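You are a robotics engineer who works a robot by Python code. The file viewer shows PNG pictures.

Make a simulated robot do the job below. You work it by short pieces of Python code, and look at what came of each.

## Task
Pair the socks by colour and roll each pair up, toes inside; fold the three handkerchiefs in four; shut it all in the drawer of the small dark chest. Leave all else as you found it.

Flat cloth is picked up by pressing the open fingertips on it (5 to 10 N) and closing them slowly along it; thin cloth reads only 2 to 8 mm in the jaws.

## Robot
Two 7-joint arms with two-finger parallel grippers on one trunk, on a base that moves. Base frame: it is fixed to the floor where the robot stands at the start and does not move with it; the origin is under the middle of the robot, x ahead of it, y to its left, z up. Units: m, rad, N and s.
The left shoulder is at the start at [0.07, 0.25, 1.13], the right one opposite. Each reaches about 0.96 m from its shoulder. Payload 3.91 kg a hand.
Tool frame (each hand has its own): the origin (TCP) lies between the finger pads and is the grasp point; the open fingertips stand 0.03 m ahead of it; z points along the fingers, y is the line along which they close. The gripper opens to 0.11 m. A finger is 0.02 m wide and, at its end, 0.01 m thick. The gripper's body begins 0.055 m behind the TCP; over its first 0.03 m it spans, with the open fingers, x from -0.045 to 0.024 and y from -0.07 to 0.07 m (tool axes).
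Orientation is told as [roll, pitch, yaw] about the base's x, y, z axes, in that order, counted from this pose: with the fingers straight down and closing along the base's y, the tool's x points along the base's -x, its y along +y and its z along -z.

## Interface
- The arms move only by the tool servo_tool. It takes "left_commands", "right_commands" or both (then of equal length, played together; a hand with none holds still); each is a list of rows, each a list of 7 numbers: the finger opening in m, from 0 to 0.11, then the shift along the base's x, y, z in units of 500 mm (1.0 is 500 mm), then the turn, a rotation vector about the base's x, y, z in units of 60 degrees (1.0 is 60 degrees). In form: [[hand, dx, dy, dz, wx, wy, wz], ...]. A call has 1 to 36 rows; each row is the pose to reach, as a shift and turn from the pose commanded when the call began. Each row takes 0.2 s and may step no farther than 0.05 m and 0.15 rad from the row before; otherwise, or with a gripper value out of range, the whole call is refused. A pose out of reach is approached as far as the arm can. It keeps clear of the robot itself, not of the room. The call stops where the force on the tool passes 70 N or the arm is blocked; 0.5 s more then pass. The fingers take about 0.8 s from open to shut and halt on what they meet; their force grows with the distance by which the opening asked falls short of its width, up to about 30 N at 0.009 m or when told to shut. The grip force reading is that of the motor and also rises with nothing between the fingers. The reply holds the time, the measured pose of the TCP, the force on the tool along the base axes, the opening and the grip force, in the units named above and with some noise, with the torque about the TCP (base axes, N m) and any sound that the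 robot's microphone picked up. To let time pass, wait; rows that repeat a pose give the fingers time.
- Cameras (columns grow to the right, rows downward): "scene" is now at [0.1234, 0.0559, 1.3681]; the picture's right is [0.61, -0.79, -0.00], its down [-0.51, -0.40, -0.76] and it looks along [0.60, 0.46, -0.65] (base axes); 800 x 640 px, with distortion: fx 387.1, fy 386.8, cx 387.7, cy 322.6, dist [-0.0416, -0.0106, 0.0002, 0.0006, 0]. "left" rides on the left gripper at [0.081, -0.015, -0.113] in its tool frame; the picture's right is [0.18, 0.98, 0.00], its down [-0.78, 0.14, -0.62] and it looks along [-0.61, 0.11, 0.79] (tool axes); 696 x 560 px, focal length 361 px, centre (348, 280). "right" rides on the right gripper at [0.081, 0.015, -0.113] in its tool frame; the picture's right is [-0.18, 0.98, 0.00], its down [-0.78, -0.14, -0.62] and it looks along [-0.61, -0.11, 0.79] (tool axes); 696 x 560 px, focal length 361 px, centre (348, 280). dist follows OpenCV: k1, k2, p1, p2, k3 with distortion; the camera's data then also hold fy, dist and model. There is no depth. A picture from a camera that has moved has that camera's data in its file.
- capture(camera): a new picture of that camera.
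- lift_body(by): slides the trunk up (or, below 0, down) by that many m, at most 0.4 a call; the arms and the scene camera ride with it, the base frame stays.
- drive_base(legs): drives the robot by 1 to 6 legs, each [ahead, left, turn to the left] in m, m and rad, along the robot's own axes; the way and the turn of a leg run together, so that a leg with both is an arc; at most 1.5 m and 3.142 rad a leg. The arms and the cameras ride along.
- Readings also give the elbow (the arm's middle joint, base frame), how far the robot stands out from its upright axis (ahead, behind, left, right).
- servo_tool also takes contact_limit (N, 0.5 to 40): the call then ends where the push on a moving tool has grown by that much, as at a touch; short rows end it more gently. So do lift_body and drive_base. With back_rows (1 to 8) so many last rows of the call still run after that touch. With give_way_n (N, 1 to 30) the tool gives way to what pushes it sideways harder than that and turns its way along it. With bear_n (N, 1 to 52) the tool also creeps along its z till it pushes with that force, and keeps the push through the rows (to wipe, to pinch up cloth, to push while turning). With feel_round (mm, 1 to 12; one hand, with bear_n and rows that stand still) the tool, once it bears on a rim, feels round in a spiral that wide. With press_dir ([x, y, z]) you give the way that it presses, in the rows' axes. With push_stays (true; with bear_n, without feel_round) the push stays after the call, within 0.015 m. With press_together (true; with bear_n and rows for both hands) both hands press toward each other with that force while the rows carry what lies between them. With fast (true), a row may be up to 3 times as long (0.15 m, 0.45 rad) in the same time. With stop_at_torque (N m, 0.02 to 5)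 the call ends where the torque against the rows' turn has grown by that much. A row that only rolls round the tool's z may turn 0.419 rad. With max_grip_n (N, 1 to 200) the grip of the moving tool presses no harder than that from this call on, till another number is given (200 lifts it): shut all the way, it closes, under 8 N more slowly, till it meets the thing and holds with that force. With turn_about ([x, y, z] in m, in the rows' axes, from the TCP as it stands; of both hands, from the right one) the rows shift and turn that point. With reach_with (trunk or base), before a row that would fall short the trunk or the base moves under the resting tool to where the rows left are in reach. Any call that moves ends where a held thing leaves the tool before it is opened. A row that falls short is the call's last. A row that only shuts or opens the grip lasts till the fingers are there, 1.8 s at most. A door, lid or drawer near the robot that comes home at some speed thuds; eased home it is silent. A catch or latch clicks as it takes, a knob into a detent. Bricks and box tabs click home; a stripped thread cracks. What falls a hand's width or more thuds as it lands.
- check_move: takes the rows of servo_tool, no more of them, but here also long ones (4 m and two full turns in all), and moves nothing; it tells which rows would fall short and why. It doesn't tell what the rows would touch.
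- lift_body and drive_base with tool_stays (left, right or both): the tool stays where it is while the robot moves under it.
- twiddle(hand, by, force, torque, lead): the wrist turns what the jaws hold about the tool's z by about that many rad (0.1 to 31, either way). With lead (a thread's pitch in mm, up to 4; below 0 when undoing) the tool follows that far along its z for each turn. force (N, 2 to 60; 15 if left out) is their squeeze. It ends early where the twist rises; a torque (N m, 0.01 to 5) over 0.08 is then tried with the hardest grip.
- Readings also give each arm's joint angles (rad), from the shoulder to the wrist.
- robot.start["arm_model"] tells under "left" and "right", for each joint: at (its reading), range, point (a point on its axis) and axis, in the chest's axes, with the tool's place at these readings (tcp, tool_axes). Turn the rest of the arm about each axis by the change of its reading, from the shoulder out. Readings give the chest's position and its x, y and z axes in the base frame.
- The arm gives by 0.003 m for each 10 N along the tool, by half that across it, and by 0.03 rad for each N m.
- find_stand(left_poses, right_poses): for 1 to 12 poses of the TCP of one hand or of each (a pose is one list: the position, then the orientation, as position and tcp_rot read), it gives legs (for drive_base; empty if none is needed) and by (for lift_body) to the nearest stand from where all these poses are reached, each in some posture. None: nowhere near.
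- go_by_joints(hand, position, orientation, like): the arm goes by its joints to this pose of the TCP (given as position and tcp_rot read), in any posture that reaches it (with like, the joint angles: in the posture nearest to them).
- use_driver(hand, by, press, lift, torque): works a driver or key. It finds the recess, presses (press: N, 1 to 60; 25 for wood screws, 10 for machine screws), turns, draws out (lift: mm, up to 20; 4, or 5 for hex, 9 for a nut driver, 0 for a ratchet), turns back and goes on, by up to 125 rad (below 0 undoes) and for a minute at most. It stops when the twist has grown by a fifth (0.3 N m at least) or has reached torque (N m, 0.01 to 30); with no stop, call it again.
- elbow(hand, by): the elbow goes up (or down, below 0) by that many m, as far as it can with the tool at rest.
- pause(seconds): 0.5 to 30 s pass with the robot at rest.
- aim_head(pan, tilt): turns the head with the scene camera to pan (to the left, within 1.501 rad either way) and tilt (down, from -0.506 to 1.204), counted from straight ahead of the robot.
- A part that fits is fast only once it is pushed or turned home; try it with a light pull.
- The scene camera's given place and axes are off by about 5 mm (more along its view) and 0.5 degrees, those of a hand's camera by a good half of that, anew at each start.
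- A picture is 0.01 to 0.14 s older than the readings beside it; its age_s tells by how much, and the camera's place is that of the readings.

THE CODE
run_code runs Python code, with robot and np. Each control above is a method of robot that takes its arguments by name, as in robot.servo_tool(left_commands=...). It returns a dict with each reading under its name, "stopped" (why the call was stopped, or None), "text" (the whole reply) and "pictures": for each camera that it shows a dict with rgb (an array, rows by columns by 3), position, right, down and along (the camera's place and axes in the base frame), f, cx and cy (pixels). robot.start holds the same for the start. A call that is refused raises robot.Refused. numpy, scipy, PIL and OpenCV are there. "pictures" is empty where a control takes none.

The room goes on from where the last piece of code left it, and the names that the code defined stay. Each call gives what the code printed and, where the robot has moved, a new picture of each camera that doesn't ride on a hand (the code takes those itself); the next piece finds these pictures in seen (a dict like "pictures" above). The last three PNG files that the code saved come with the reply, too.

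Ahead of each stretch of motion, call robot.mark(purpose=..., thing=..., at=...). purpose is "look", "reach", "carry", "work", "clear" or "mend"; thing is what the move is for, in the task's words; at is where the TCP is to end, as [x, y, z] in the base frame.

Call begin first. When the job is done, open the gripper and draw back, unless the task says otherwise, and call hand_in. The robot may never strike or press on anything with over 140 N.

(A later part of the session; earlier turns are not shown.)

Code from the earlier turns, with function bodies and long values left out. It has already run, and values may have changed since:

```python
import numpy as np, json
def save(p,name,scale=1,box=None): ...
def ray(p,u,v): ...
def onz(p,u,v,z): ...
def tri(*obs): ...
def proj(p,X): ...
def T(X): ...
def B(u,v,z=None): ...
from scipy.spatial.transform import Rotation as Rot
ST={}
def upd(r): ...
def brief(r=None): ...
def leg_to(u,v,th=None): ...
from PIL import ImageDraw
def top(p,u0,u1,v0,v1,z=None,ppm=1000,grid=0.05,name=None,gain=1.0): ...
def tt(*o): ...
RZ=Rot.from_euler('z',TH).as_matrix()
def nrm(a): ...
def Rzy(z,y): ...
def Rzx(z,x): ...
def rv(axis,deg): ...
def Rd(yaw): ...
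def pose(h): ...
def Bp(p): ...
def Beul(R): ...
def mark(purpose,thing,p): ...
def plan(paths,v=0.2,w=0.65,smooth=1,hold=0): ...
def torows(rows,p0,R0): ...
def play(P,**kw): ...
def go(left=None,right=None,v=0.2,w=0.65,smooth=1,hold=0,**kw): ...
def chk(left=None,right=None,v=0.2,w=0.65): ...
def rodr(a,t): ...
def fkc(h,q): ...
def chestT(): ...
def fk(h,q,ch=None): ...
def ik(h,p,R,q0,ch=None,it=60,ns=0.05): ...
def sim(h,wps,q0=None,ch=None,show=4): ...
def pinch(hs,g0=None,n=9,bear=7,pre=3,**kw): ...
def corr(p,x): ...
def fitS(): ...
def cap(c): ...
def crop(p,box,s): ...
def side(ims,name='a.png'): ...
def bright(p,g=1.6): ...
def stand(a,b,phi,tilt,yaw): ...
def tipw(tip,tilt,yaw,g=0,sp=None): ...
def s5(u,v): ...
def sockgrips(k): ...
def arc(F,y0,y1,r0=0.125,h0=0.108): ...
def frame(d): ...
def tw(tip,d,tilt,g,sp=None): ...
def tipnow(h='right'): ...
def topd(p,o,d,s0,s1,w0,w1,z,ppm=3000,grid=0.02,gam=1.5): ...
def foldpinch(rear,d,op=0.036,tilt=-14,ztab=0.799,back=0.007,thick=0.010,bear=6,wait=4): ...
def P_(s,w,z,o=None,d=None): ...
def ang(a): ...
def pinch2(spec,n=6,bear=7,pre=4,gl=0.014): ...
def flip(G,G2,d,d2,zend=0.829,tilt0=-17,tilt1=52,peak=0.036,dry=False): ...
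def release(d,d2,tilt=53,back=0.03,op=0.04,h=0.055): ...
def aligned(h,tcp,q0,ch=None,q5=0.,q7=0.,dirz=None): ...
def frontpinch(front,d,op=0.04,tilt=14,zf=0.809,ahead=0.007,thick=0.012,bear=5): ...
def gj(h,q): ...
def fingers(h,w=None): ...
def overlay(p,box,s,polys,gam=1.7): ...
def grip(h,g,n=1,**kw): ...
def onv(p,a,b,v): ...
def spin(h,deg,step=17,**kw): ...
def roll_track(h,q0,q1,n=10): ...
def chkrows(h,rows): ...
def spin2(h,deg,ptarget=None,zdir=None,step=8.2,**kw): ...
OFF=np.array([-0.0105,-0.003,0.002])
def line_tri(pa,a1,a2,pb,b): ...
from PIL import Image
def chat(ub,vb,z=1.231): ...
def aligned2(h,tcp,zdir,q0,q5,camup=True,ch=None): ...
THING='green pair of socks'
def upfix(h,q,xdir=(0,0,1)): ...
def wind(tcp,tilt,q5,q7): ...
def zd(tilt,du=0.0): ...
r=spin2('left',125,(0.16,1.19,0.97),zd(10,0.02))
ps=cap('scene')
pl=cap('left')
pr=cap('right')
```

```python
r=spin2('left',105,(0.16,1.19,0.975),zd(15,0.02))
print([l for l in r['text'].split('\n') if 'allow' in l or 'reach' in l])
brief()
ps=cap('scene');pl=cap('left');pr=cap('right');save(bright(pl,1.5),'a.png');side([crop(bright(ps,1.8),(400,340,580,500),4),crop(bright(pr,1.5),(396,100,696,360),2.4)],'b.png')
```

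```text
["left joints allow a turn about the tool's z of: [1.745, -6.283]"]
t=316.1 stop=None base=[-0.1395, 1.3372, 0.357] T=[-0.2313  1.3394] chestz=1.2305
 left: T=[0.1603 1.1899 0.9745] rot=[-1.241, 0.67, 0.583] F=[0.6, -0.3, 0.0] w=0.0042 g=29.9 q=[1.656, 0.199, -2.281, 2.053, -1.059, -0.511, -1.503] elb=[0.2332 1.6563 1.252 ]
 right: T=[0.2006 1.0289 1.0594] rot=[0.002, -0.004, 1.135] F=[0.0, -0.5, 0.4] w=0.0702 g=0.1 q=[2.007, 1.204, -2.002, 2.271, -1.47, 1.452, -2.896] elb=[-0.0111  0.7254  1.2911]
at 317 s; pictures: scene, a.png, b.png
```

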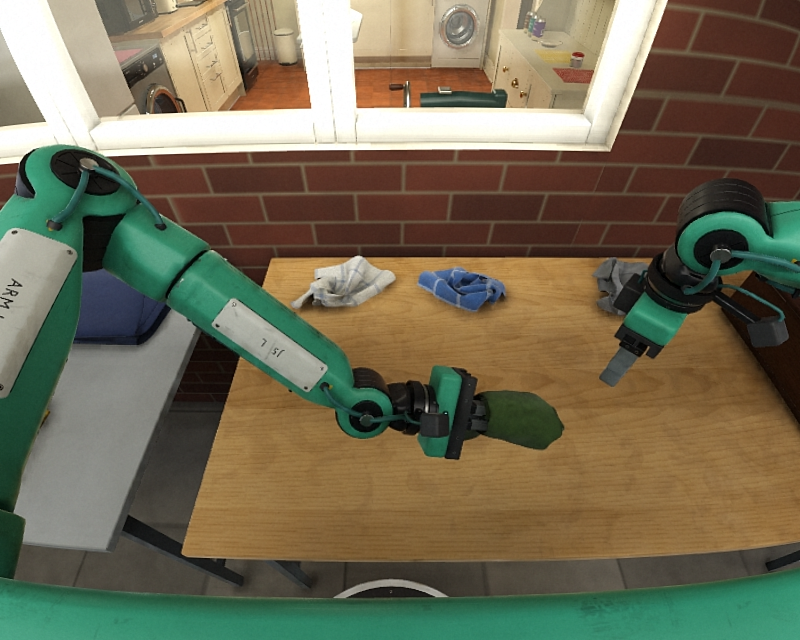

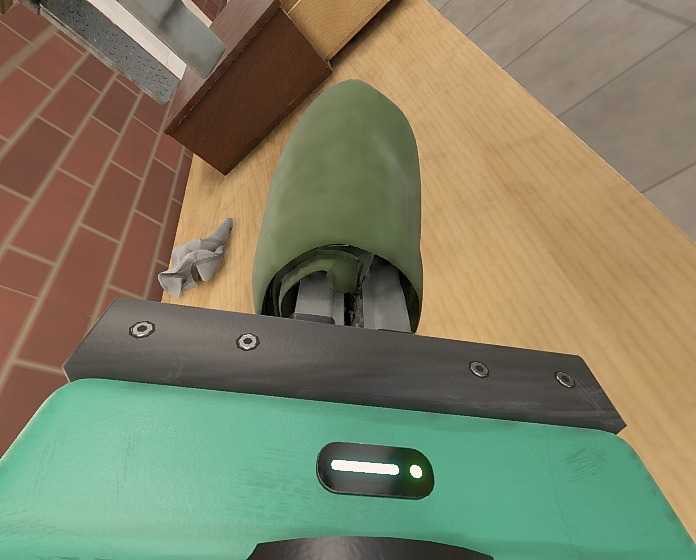

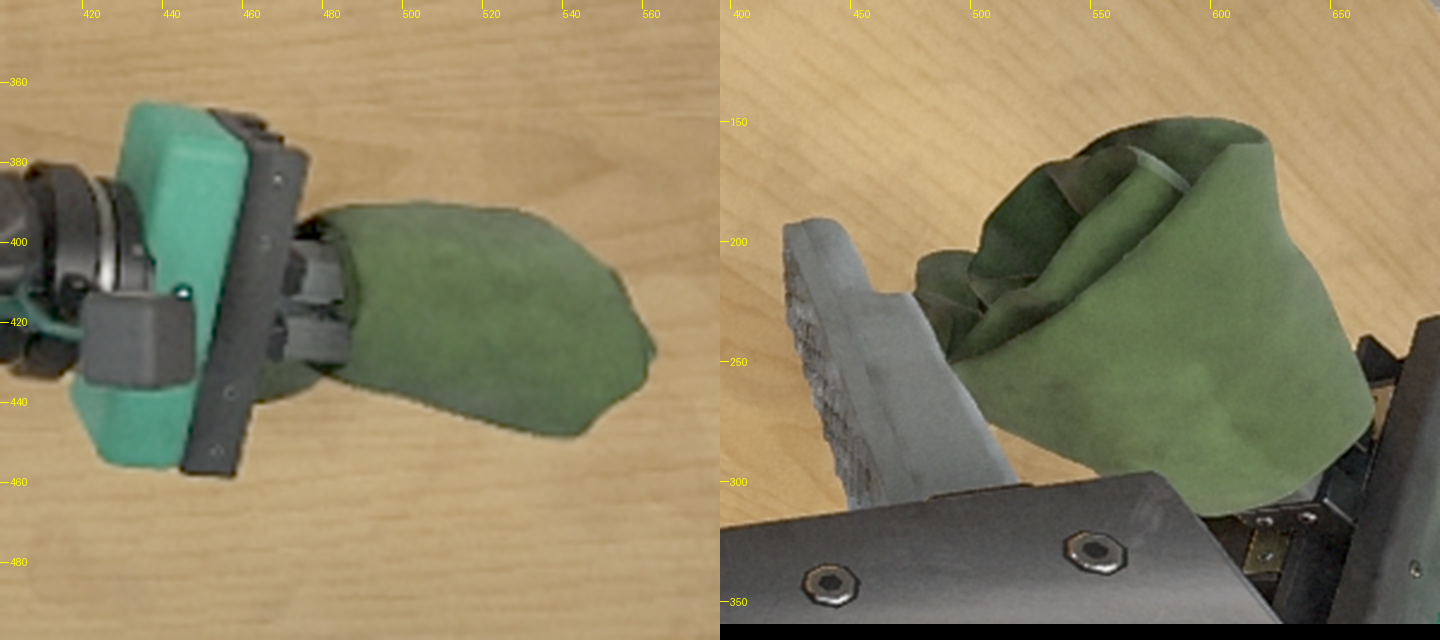

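```python
r=spin2('left',88,(0.16,1.19,0.975),zd(21,0.0))
print([l for l in r['text'].split('\n') if 'allow' in l or 'reach' in l])
brief()
ps=cap('scene');pl=cap('left');pr=cap('right');save(bright(pl,1.5),'a.png');side([crop(bright(ps,1.8),(400,340,580,500),4),crop(bright(pr,1.5),(396,100,696,360),2.4)],'b.png')
```

```text
["left joints allow a turn about the tool's z of: [0.349, -6.283]"]
t=319.4 stop=None base=[-0.1395, 1.3372, 0.357] T=[-0.2313  1.3394] chestz=1.2311
 left: T=[0.1596 1.1898 0.9755] rot=[-1.049, -0.758, -0.024] F=[0.3, 0.0, 0.1] w=0.0042 g=30.3 q=[1.874, 0.021, -2.443, 2.065, -1.031, -0.611, -2.831] elb=[0.225  1.5878 1.337 ]
 right: T=[0.2003 1.0286 1.0594] rot=[0.002, -0.006, 1.135] F=[-0.2, -0.1, 0.2] w=0.0702 g=0.2 q=[2.005, 1.203, -2.002, 2.271, -1.471, 1.452, -2.894] elb=[-0.0111  0.7254  1.292 ]
at 321 s; pictures: scene, a.png, b.png
```

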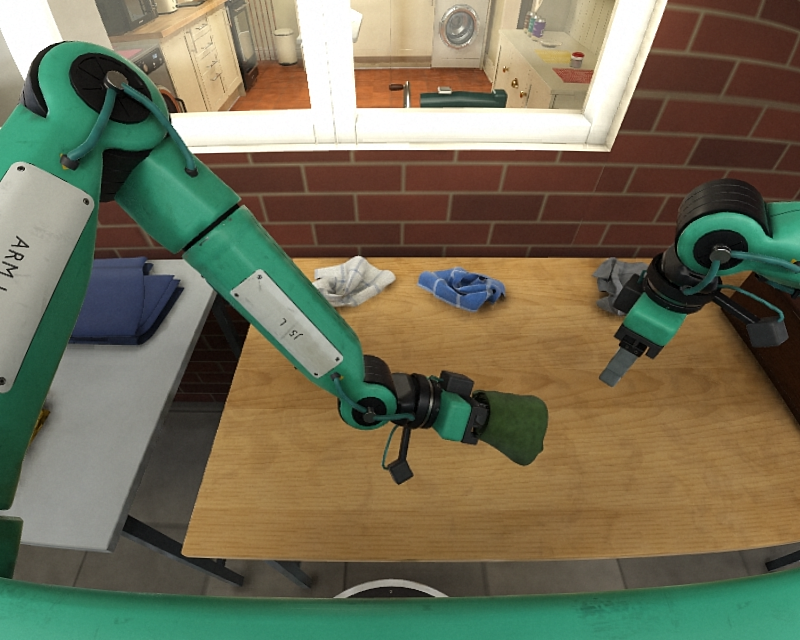

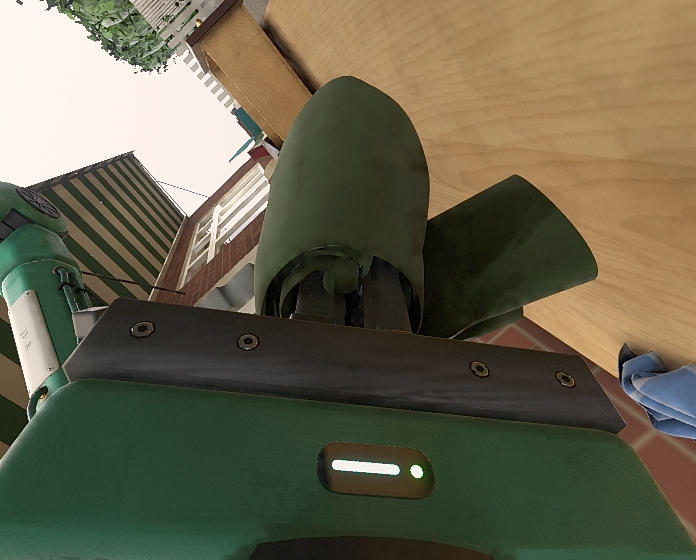

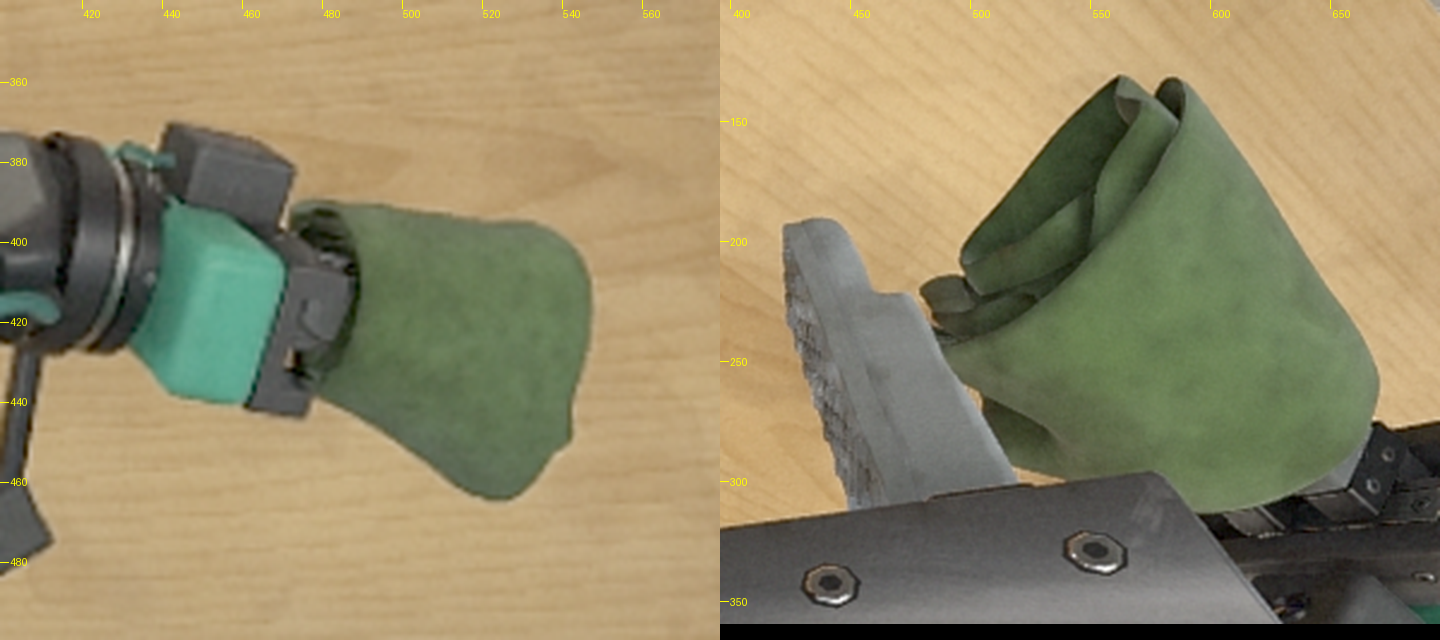

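```python
qc=np.array(ST['left_joint angles'])
q2,p,R,P,e=aligned('left',np.array([0.16,1.19,0.975]),[1.4,0.3,-1.9,2.1],None,-2.72,-2.92,-np.sin(np.radians(20)))
print(np.round(q2,2),np.round(R[:,2],2),np.round(R[:,0],2),np.round(P[3],3),e)
R0=pose('left')[1]
for k in np.linspace(0,1,7):
    p,R,P,A=fk('left',qc+(q2-qc)*k);print(np.round(p,3),np.round(R[:,2],2),'cam z',round((p+R@[0.115,-0.015,-0.113])[2],3),'roll',round(np.degrees(Rot.from_matrix(R0.T@R).as_rotvec()[2])))
```

```text
[ 1.43  0.36 -1.97  1.99 -2.72  0.   -2.92] [-0.13 -0.93 -0.34] [ 0.61  0.2  -0.77] [0.216 1.711 1.172] 1.6713930905964958e-08
[0.156 1.188 0.976] [-0.   -0.93 -0.36] cam z 0.948 roll 0
[0.126 1.18  0.985] [-0.16 -0.94 -0.31] cam z 0.938 roll 11
[0.107 1.178 0.99 ] [-0.26 -0.92 -0.28] cam z 0.926 roll 23
[0.102 1.179 0.989] [-0.31 -0.91 -0.28] cam z 0.916 roll 37
[0.109 1.182 0.985] [-0.31 -0.9  -0.3 ] cam z 0.909 roll 51
[0.129 1.185 0.979] [-0.25 -0.91 -0.33] cam z 0.909 roll 66
[0.16  1.19  0.975] [-0.13 -0.93 -0.34] cam z 0.917 roll 80
at 321 s; pictures: none, as the robot has not moved
```

```python
q2,p,R,P,e=aligned('left',np.array([0.20,1.17,0.975]),[1.4,0.3,-1.9,2.1],None,-2.78,-2.94,-np.sin(np.radians(17)))
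print(np.round(q2,2),np.round(R[:,2],2),np.round(R[:,0],2),np.round(P[3],3),e,round(np.degrees(Rot.from_matrix(R0.T@R).as_rotvec()[2])))
mark('work',THING,(0.20,1.17,0.975))
try:
    r=gj('left',q2)
except robot.Refused as e: print('REFUSED',e)
brief()
ps=cap('scene');pl=cap('left');pr=cap('right');save(bright(pl,1.5),'a.png');side([crop(bright(ps,1.8),(420,320,600,480),4),crop(bright(pr,1.5),(346,100,646,360),2.4)],'b.png')
```

```text
[ 1.36  0.34 -1.89  1.89 -2.78  0.   -2.94] [-0.06 -0.95 -0.29] [ 0.64  0.19 -0.74] [0.213 1.704 1.145] 5.784261958297066e-14 83
REFUSED it found no way there; nothing moved
t=319.4 stop=None base=[-0.1395, 1.3372, 0.357] T=[-0.2313  1.3394] chestz=1.2311
 left: T=[0.1596 1.1898 0.9755] rot=[-1.049, -0.758, -0.024] F=[0.3, 0.0, 0.1] w=0.0042 g=30.3 q=[1.874, 0.021, -2.443, 2.065, -1.031, -0.611, -2.831] elb=[0.225  1.5878 1.337 ]
 right: T=[0.2003 1.0286 1.0594] rot=[0.002, -0.006, 1.135] F=[-0.2, -0.1, 0.2] w=0.0702 g=0.2 q=[2.005, 1.203, -2.002, 2.271, -1.471, 1.452, -2.894] elb=[-0.0111  0.7254  1.292 ]
at 321 s; pictures: scene, a.png, b.png
```

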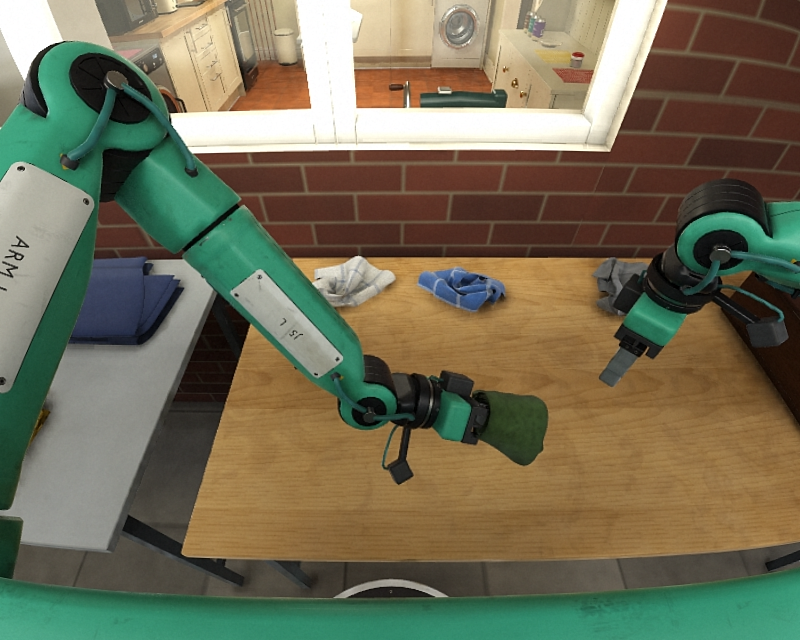

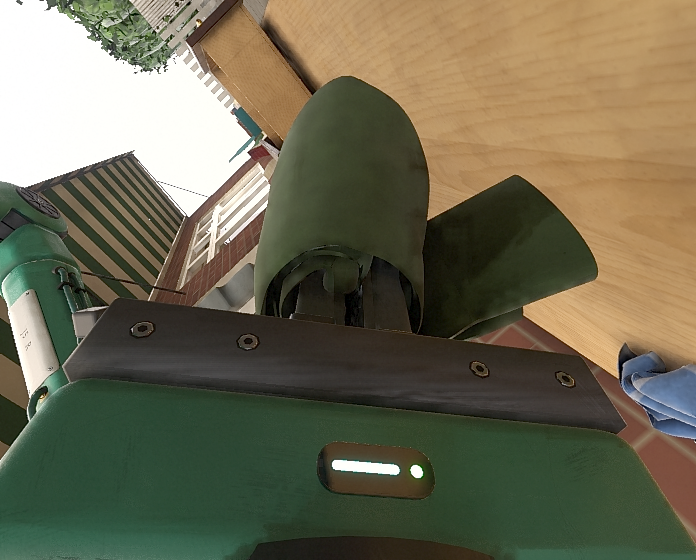

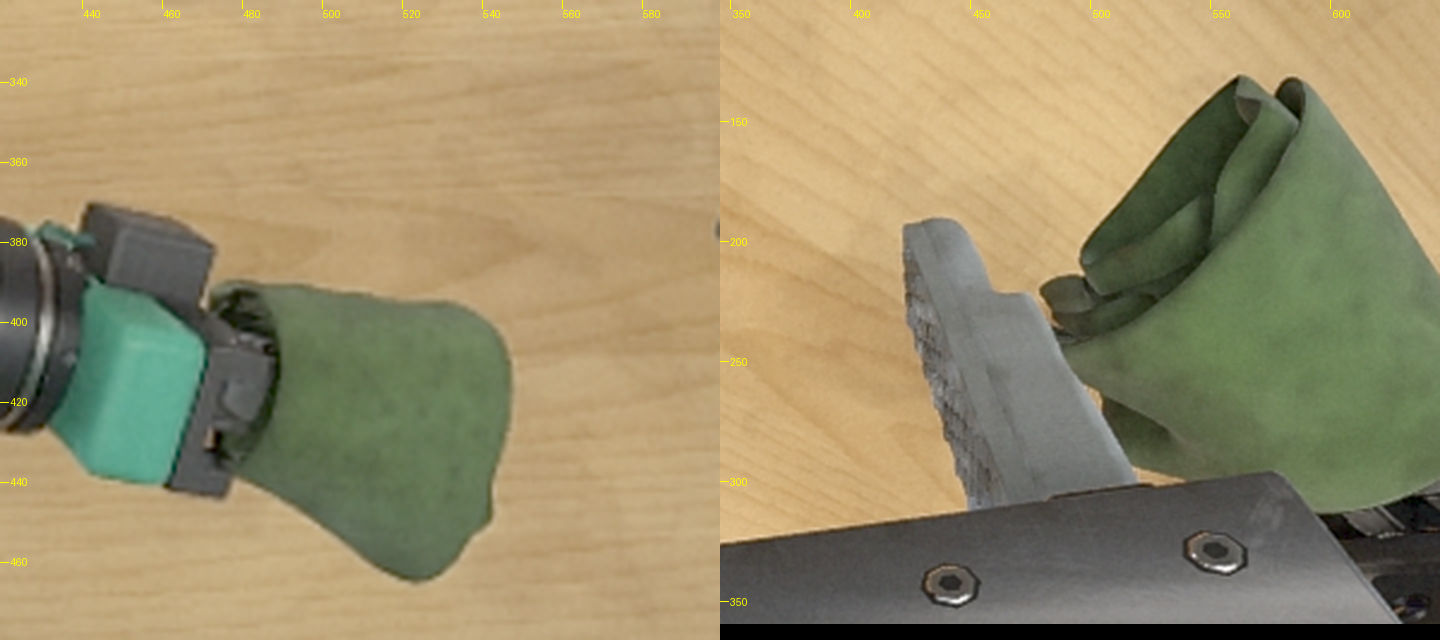

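```python
pL,RL=pose('left');zl=RL[:,2];tipL=pL+0.03*zl+np.array(OFF);print('left tip in right coords',np.round(tipL,3),np.round(zl,3))
dn=nrm(np.array([0,0,-1.])-zl*(-zl[2]));ex=np.cross(dn,zl);ex*=np.sign(ex[0]);print(np.round(dn,3),np.round(ex,3))
def rel(x): x=np.array(x)-tipL;return 'along %.3f  u %.3f  down %.3f'%(x@zl,x@ex,x@dn)
for nm,o in dict(heel_out=((ps,524,464),(pr,584,132)),heel_in=((ps,542,450),(pr,563,131)),topfar=((ps,538,398),(pr,490,255))).items():
    x,e=tt(*o);print(nm,np.round(x,3),e,rel(x))
x,e=tt((pl,345,77),(pr,584,132));print('heel by left',np.round(x,3),e,rel(x))
I=Image.fromarray(bright(pr,1.5)['rgb']).resize((696*2,560*2),Image.LANCZOS);dr=ImageDraw.Draw(I)
for s,col in((0,'red'),(0.022,'yellow')):
    pts=[tipL+s*zl+0.03*(np.cos(a)*ex+np.sin(a)*dn) for a in np.linspace(0,2*np.pi,25)]
    dr.line([tuple(2*q) for q in proj(pr,[B(*x) for x in pts])],fill=col)
    q=2*proj(pr,B(*(tipL+s*zl)))[0];dr.ellipse([q[0]-3,q[1]-3,q[0]+3,q[1]+3],fill=col)
I.crop((800,200,1392,720)).save('a.png')
I=Image.fromarray(bright(ps,1.7)['rgb']).crop((440,360,580,490)).resize((140*5,130*5),Image.LANCZOS);dr=ImageDraw.Draw(I)
for s,col in((-0.085,'blue'),(0,'red'),(0.022,'yellow')):
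    pts=[tipL-np.array(OFF)/2+s*zl+0.03*(np.cos(a)*ex+np.sin(a)*dn) for a in np.linspace(0,2*np.pi,25)]
    dr.line([tuple(5*(q-[440,360])) for q in proj(ps,[B(*x) for x in pts])],fill=col)
I.save('b.png')
```

```text
left tip in right coords [0.149 1.159 0.967] [-0.    -0.932 -0.362]
[ 0.     0.362 -0.932] [ 1. -0.  0.]
heel_out [0.103 1.155 0.925] [0.0032, 0.0032] along 0.019  u -0.046  down 0.038
heel_in [0.114 1.132 0.943] [0.0045, 0.0045] along 0.034  u -0.035  down 0.012
topfar [0.184 1.133 0.978] [0.0041, 0.0041] along 0.020  u 0.034  down -0.020
heel by left [0.107 1.153 0.926] [0.0063, 0.0063] along 0.020  u -0.042  down 0.036
at 321 s; pictures: a.png, b.png
```

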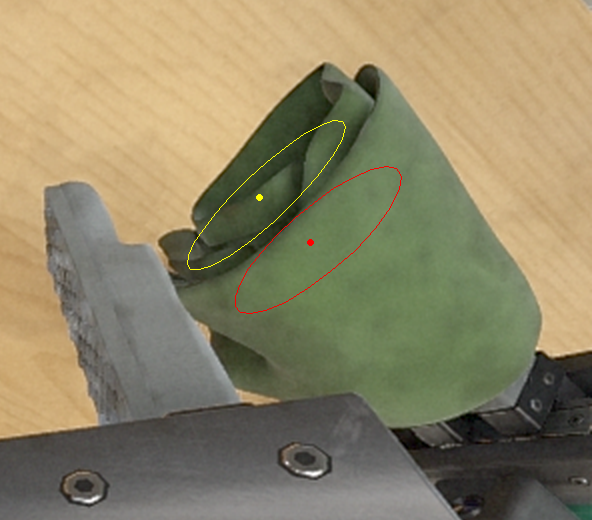

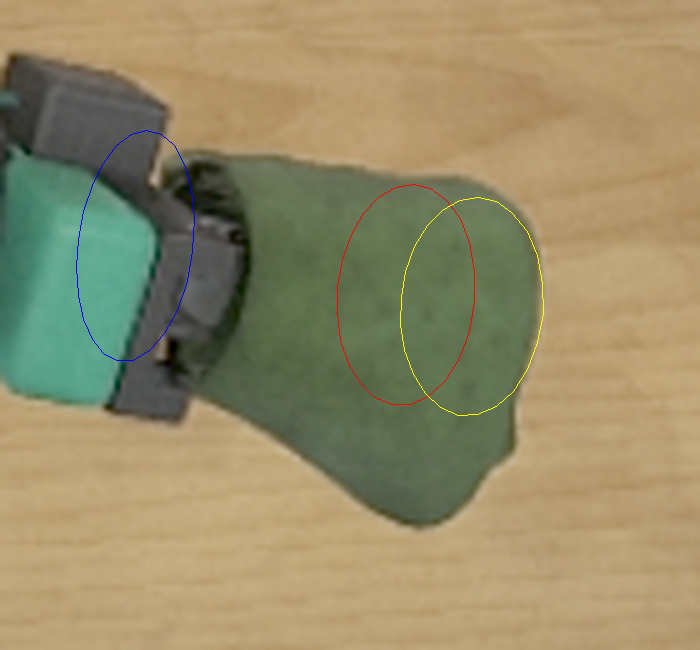

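```python
Rg=Rzx(dn,-zl);pg=tipL+0.019*zl-0.003*ex+0.004*dn;print(np.round(pg,3),np.round(Rg,2))
w1=((0.19,1.04,1.075),rv([1,0,0],10)@Rd(-25),0.09,0.2)
w2=(pg+0.03*zl-0.085*dn,Rg,0.10,0.2)
sim('right',[w1,w2,(pg,Rg)])
mark('reach',THING,pg)
r=go(right=[w1,w2,(pg+0.012*zl-0.03*dn,Rg,0.10,0.1),(pg,Rg,0.10,0.06)],w=0.7,hold=1)
brief()
ps=cap('scene');pl=cap('left');pr=cap('right');save(bright(pl,1.5),'a.png');save(bright(pr,1.5),'b.png');side([crop(bright(ps,1.8),(420,320,600,480),4)],'c.png')
```

```text
[0.146 1.143 0.956] [[ 0.    1.    0.  ]
 [ 0.93 -0.    0.36]
 [ 0.36 -0.   -0.93]]
   [0.19  1.04  1.075] q [ 1.82  1.28 -1.75  2.28 -1.38  1.43 -1.72] err 0.000 0.00 elb [-0.03  0.71  1.26]
   [0.146 1.084 1.024] q [ 1.59  1.35 -1.69  2.41 -1.46  1.18 -0.55] err 0.000 0.00 elb [-0.05  0.7   1.23]
   [0.146 1.143 0.956] q [ 1.41  1.15 -1.73  2.39 -1.72  1.06 -0.34] err 0.000 0.00 elb [0.02 0.73 1.2 ]
t=326.4 stop=None base=[-0.1395, 1.3372, 0.357] T=[-0.2313  1.3394] chestz=1.2303
 left: T=[0.1596 1.19   0.9753] rot=[-1.056, -0.766, -0.021] F=[0.2, -0.3, 0.4] w=0.0042 g=29.7 q=[1.873, 0.021, -2.443, 2.065, -1.03, -0.62, -2.84] elb=[0.2259 1.5875 1.335 ]
 right: T=[0.1454 1.1437 0.9566] rot=[-0.003, 0.375, -1.22] F=[-0.4, 0.0, 0.3] w=0.0993 g=0.1 q=[1.772, 1.098, -2.14, 2.4, -1.684, 0.883, -0.314] elb=[0.0348 0.7438 1.259 ]
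at 327 s; pictures: scene, a.png, b.png, c.png
```

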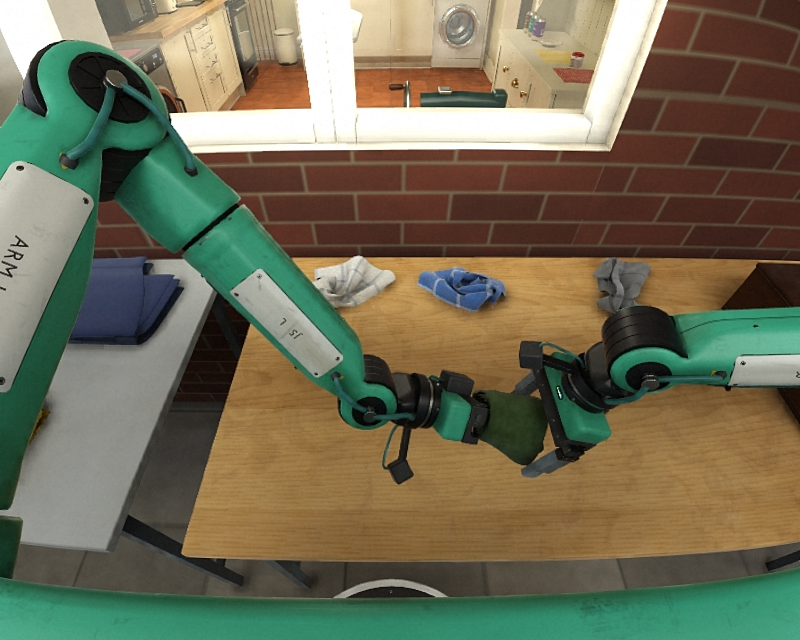

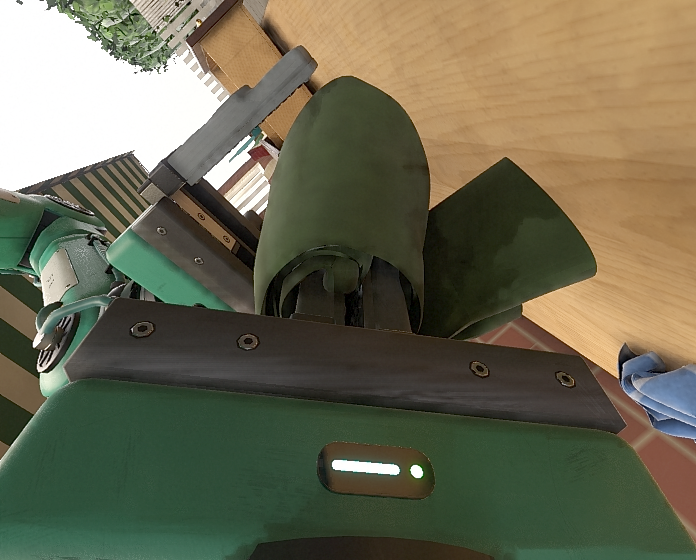

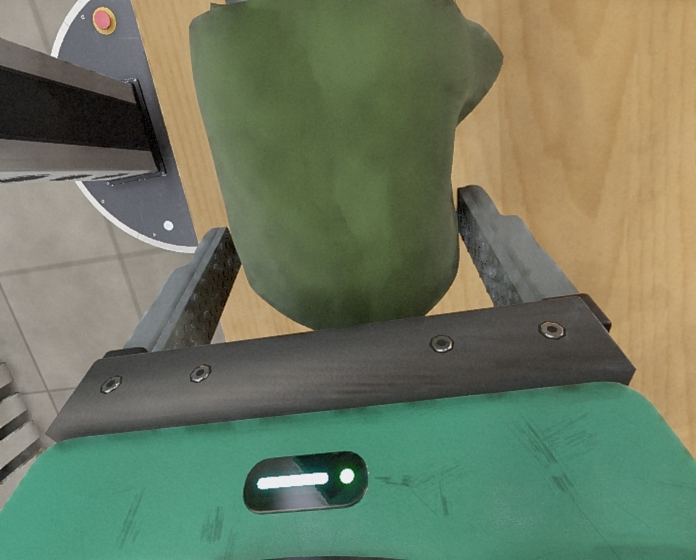

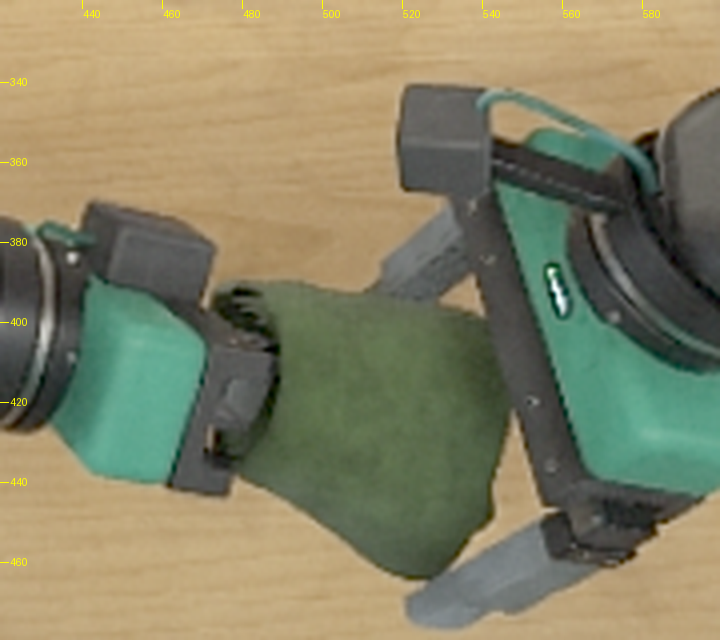

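```python
pR,RR=pose('right');ft=pR+0.03*RR[:,2]-(0.0497+0.005)*RR[:,1]-np.array(OFF)
print('pred',np.round(proj(pl,B(*ft)),1),'+5mm along',np.round(proj(pl,B(*(ft+0.005*zl))),1),'+5mm u',np.round(proj(pl,B(*(ft+[0.005,0,0]))),1),'+5mm dn',np.round(proj(pl,B(*(ft+0.005*dn))),1))
side([crop(bright(pl,1.5),(230,20,370,140),5)],'a.png')
```

```text
pred [[324.9  49.6]] +5mm along [[325.6  48.1]] +5mm u [[333.3  61.8]] +5mm dn [[335.3  39.9]]
at 327 s; pictures: a.png
```

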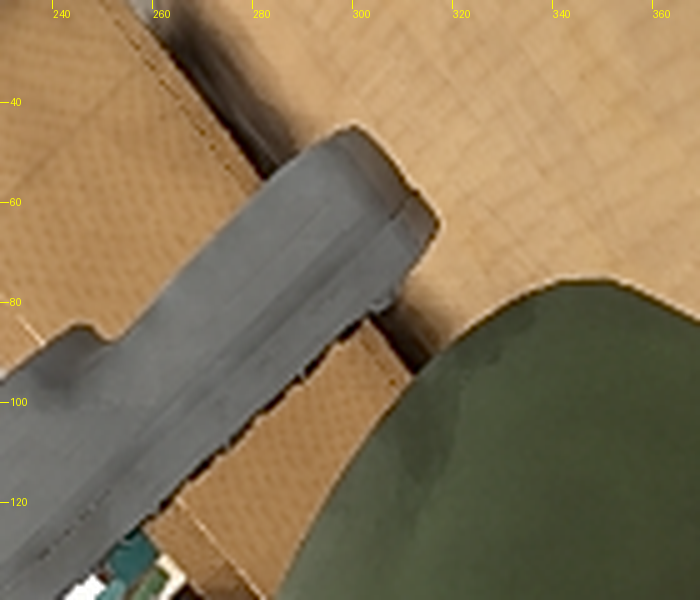

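```python
I=Image.fromarray(bright(ps,1.7)['rgb']).crop((420,340,600,490)).resize((180*6,150*6),Image.LANCZOS);dr=ImageDraw.Draw(I)
def box(p,R,x,y,z,col):
    import itertools
    C=[p+R@np.array(c) for c in itertools.product(x,y,z)];Q=6*(proj(ps,[B(*c) for c in C])-[420,340]+0.5)
    for i in range(8):
        for b in(1,2,4):
            if not i&b: dr.line([tuple(Q[i]),tuple(Q[i|b])],fill=col)
pL,RL=pose('left')
box(pL,RL,(-0.02,0.02),(-0.07,0.07),(-0.075,-0.055),'red');box(pL,RL,(-0.01,0.01),(-0.012,0.012),(-0.055,0.03),'red')
box(pR,RR,(-0.01,0.01),(-0.06,-0.05),(-0.055,0.03),'yellow');box(pR,RR,(-0.01,0.01),(0.05,0.06),(-0.055,0.03),'yellow')
I.save('a.png')
```

```text
at 327 s; pictures: a.png
```

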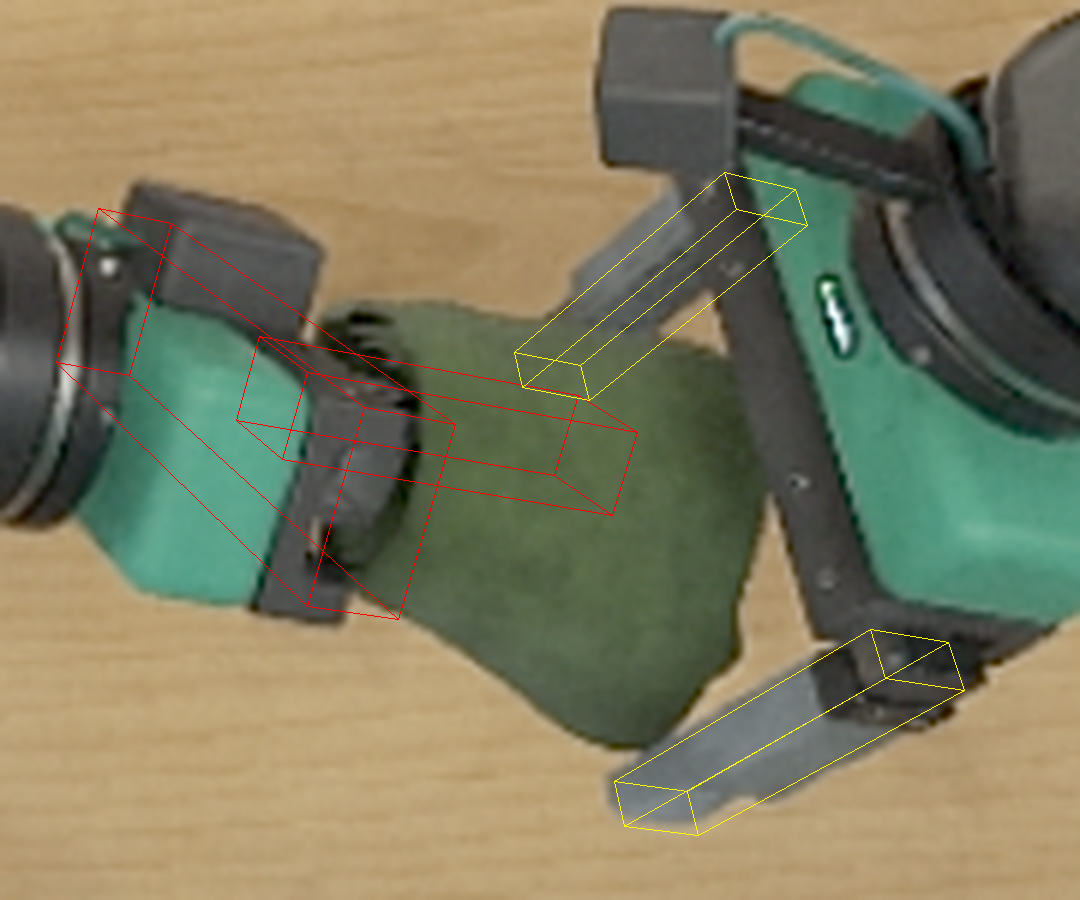

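```python
pc=pg+0.004*dn+0.002*ex
rows=[(pg+(pc-pg)*min(1,k/3),Rg,g) for k,g in enumerate([0.088,0.074,0.06,0.048,0.036,0.026,0.0,0.0,0.0,0.0],1)]
r=play({'right':rows},max_grip_n=14)
brief()
ps=cap('scene');pl=cap('left');pr=cap('right');save(bright(pl,1.5),'a.png');save(bright(pr,1.5),'b.png');side([crop(bright(ps,1.8),(420,320,600,480),4)],'c.png')
```

```text
t=333.1 stop=None base=[-0.1395, 1.3372, 0.357] T=[-0.2313  1.3394] chestz=1.2316
 left: T=[0.1602 1.191  0.9754] rot=[-1.053, -0.768, -0.021] F=[0.9, 3.2, 0.9] w=0.0045 g=30.1 q=[1.873, 0.021, -2.447, 2.065, -1.031, -0.621, -2.841] elb=[0.2249 1.588  1.3361]
 right: T=[0.1478 1.1442 0.9522] rot=[-0.007, 0.37, -1.216] F=[-0.9, -3.8, 0.5] w=0.0102 g=13.7 q=[1.77, 1.084, -2.157, 2.386, -1.689, 0.871, -0.318] elb=[0.0399 0.7459 1.261 ]
at 335 s; pictures: scene, a.png, b.png, c.png
```

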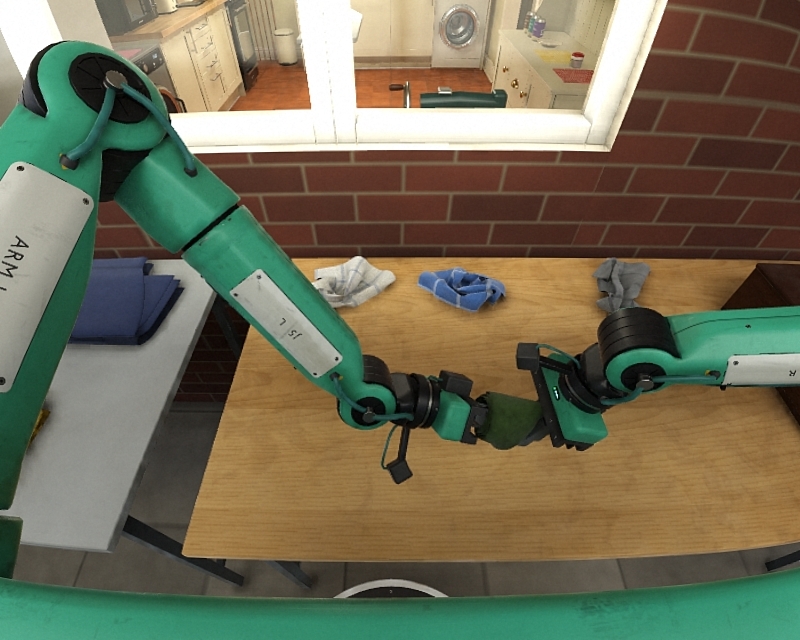

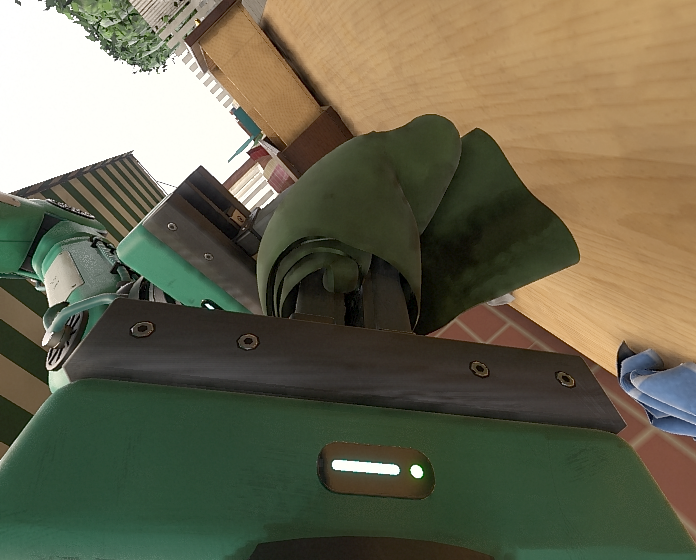

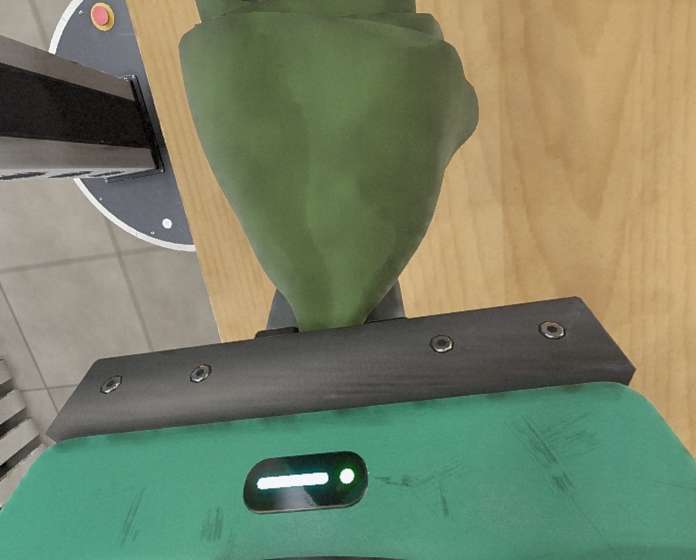

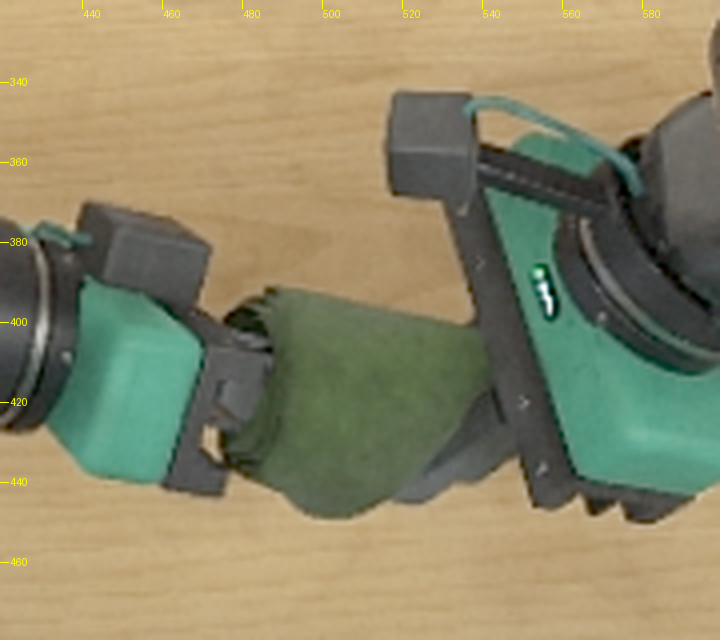

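```python
pL,RL=pose('left')
mark('clear',THING,pL-0.09*zl)
rows=[(pL-0.002*zl,RL,0.013),(pL-0.003*zl,RL,0.013)]+[(pL-s*zl,rv(zl,a)@RL,0.013) for s,a in zip(np.linspace(0.007,0.035,6),(-4,-8,-4,0,-4,-8))]
r=play({'left':rows})
brief()
ps=cap('scene');pl=cap('left');pr=cap('right');save(bright(pl,1.6),'a.png');save(bright(pr,1.5),'b.png');side([crop(bright(ps,1.8),(400,320,580,480),4)],'c.png')
```

```text
t=337.4 stop=None base=[-0.1395, 1.3372, 0.357] T=[-0.2313  1.3394] chestz=1.2307
 left: T=[0.1598 1.2223 0.9875] rot=[-1.108, -0.642, 0.063] F=[1.2, -2.5, 0.2] w=0.0132 g=0.0 q=[1.888, 0.127, -2.443, 2.129, -1.084, -0.576, -2.71] elb=[0.2224 1.6305 1.3409]
 right: T=[0.1487 1.1453 0.9525] rot=[0.004, 0.37, -1.215] F=[-1.2, 1.6, 0.0] w=0.0084 g=16.5 q=[1.772, 1.084, -2.154, 2.389, -1.698, 0.871, -0.311] elb=[0.0401 0.7459 1.2602]
at 337 s; pictures: scene, a.png, b.png, c.png
```

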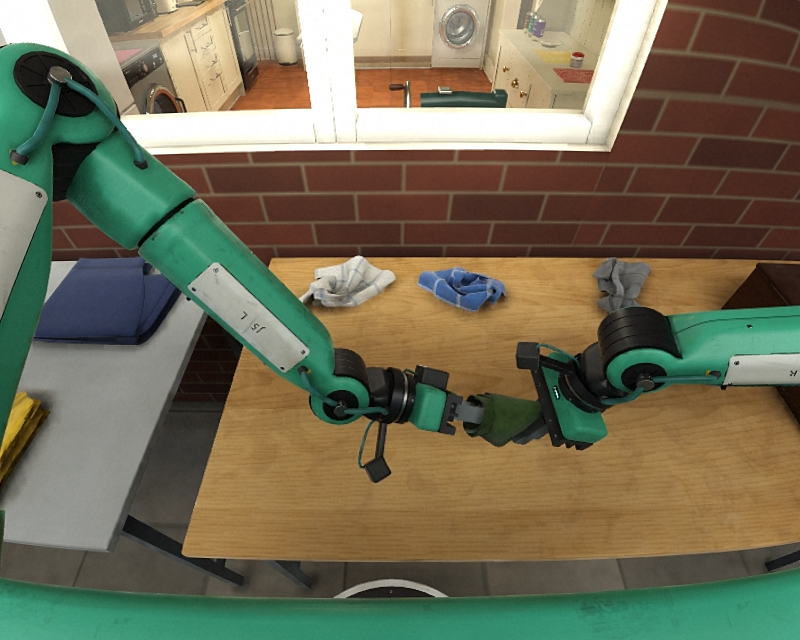

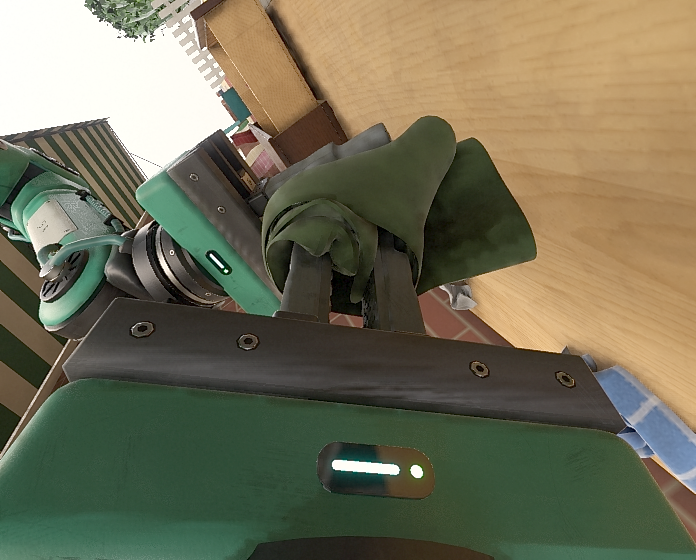

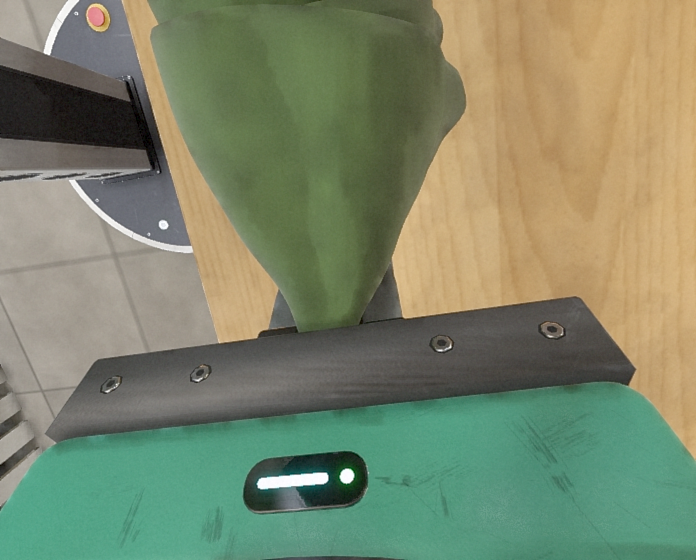

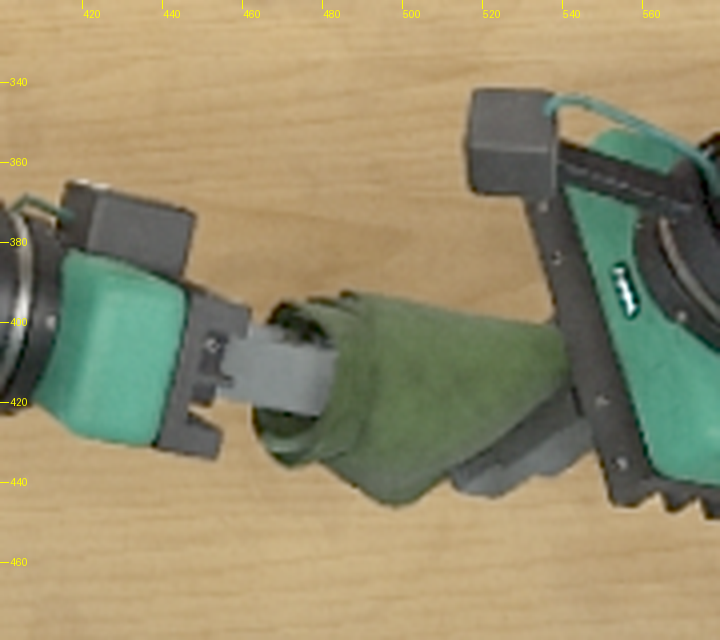

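```python
rows=[(pL-s*zl,rv(zl,a)@RL,0.0098) for s,a in zip((0.033,0.032,0.033,0.036,0.04,0.045,0.05),(-15,-22,-28,-28,-24,-20,-24))]
r=play({'left':rows})
brief()
ps=cap('scene');pl=cap('left');pr=cap('right');save(bright(pl,1.6),'a.png');side([crop(bright(ps,1.8),(400,320,580,480),4)],'c.png')
```

```text
t=339.3 stop=None base=[-0.1395, 1.3372, 0.357] T=[-0.2313  1.3394] chestz=1.2317
 left: T=[0.1602 1.238  0.9937] rot=[-1.175, -0.389, 0.201] F=[0.6, -0.5, 0.2] w=0.0096 g=0.2 q=[1.854, 0.225, -2.402, 2.159, -1.089, -0.501, -2.494] elb=[0.2205 1.6683 1.327 ]
 right: T=[0.1486 1.145  0.9525] rot=[0.003, 0.372, -1.215] F=[-0.2, 0.3, 0.0] w=0.0084 g=16.8 q=[1.77, 1.084, -2.155, 2.389, -1.702, 0.869, -0.312] elb=[0.0399 0.746  1.261 ]
at 340 s; pictures: scene, a.png, c.png
```

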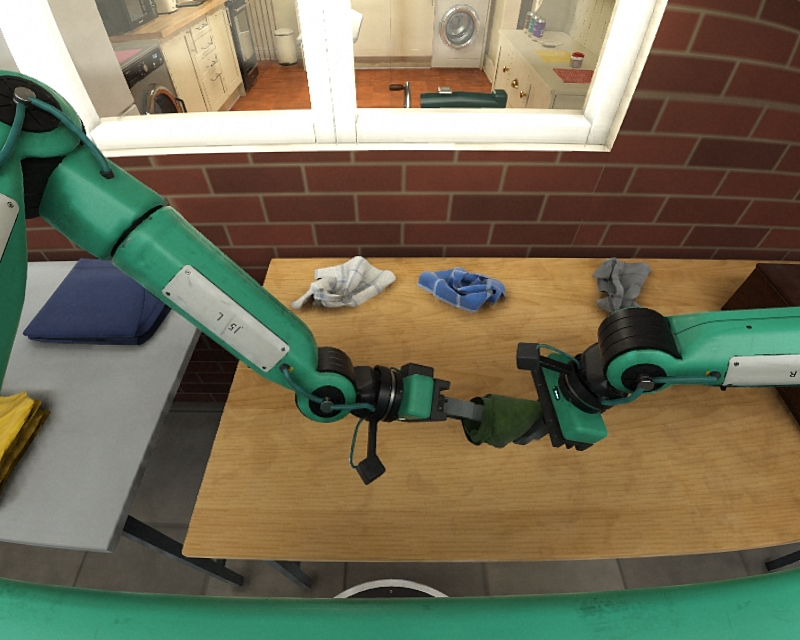

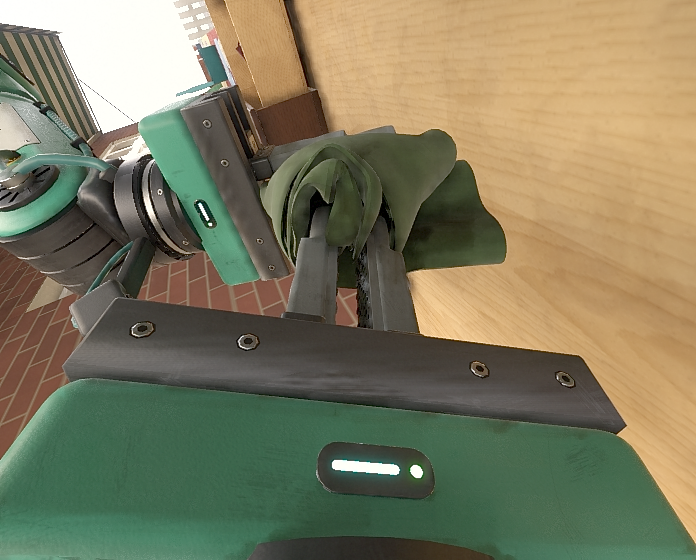

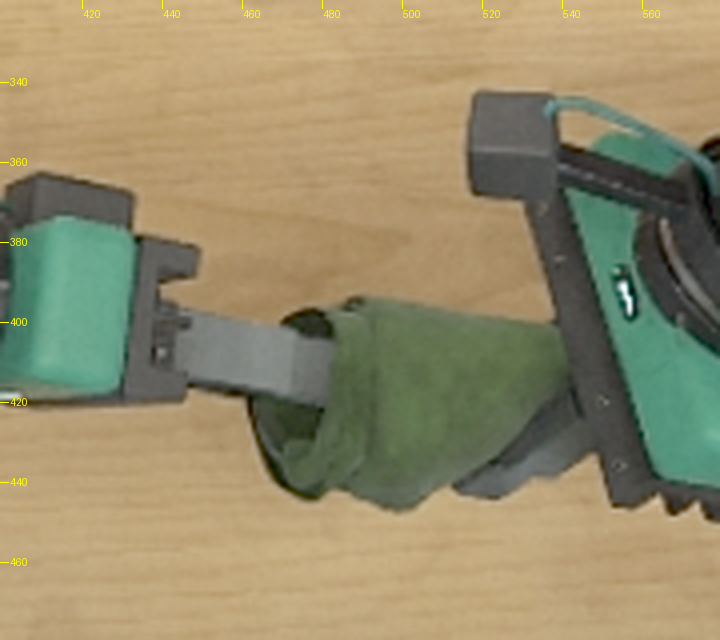

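```python
rows=[(pL-s*zl,rv(zl,a)@RL,0.013) for s,a in zip((0.055,0.062,0.07,0.078,0.087,0.097,0.108,0.12),(-26,-22,-26,-22,-26,-24,-26,-26))]
r=play({'left':rows})
brief()
ps=cap('scene');pl=cap('left');pr=cap('right');side([crop(bright(pl,1.6),(200,50,560,300),3)],'a.png');save(bright(pr,1.5),'b.png');side([crop(bright(ps,1.8),(400,320,580,480),4)],'c.png')
```

```text
t=342.4 stop=None base=[-0.1395, 1.3372, 0.357] T=[-0.2313  1.3394] chestz=1.2318
 left: T=[0.1597 1.3033 1.02  ] rot=[-1.174, -0.36, 0.215] F=[0.4, -0.4, 0.3] w=0.0135 g=0.1 q=[1.819, 0.529, -2.318, 2.267, -1.213, -0.284, -2.485] elb=[0.1843 1.781  1.306 ]
 right: T=[0.1486 1.1448 0.9524] rot=[0.003, 0.372, -1.213] F=[-0.1, -0.2, 0.0] w=0.0084 g=17.1 q=[1.768, 1.086, -2.155, 2.388, -1.702, 0.867, -0.314] elb=[0.0391 0.7465 1.261 ]
at 342 s; pictures: scene, a.png, b.png, c.png
```

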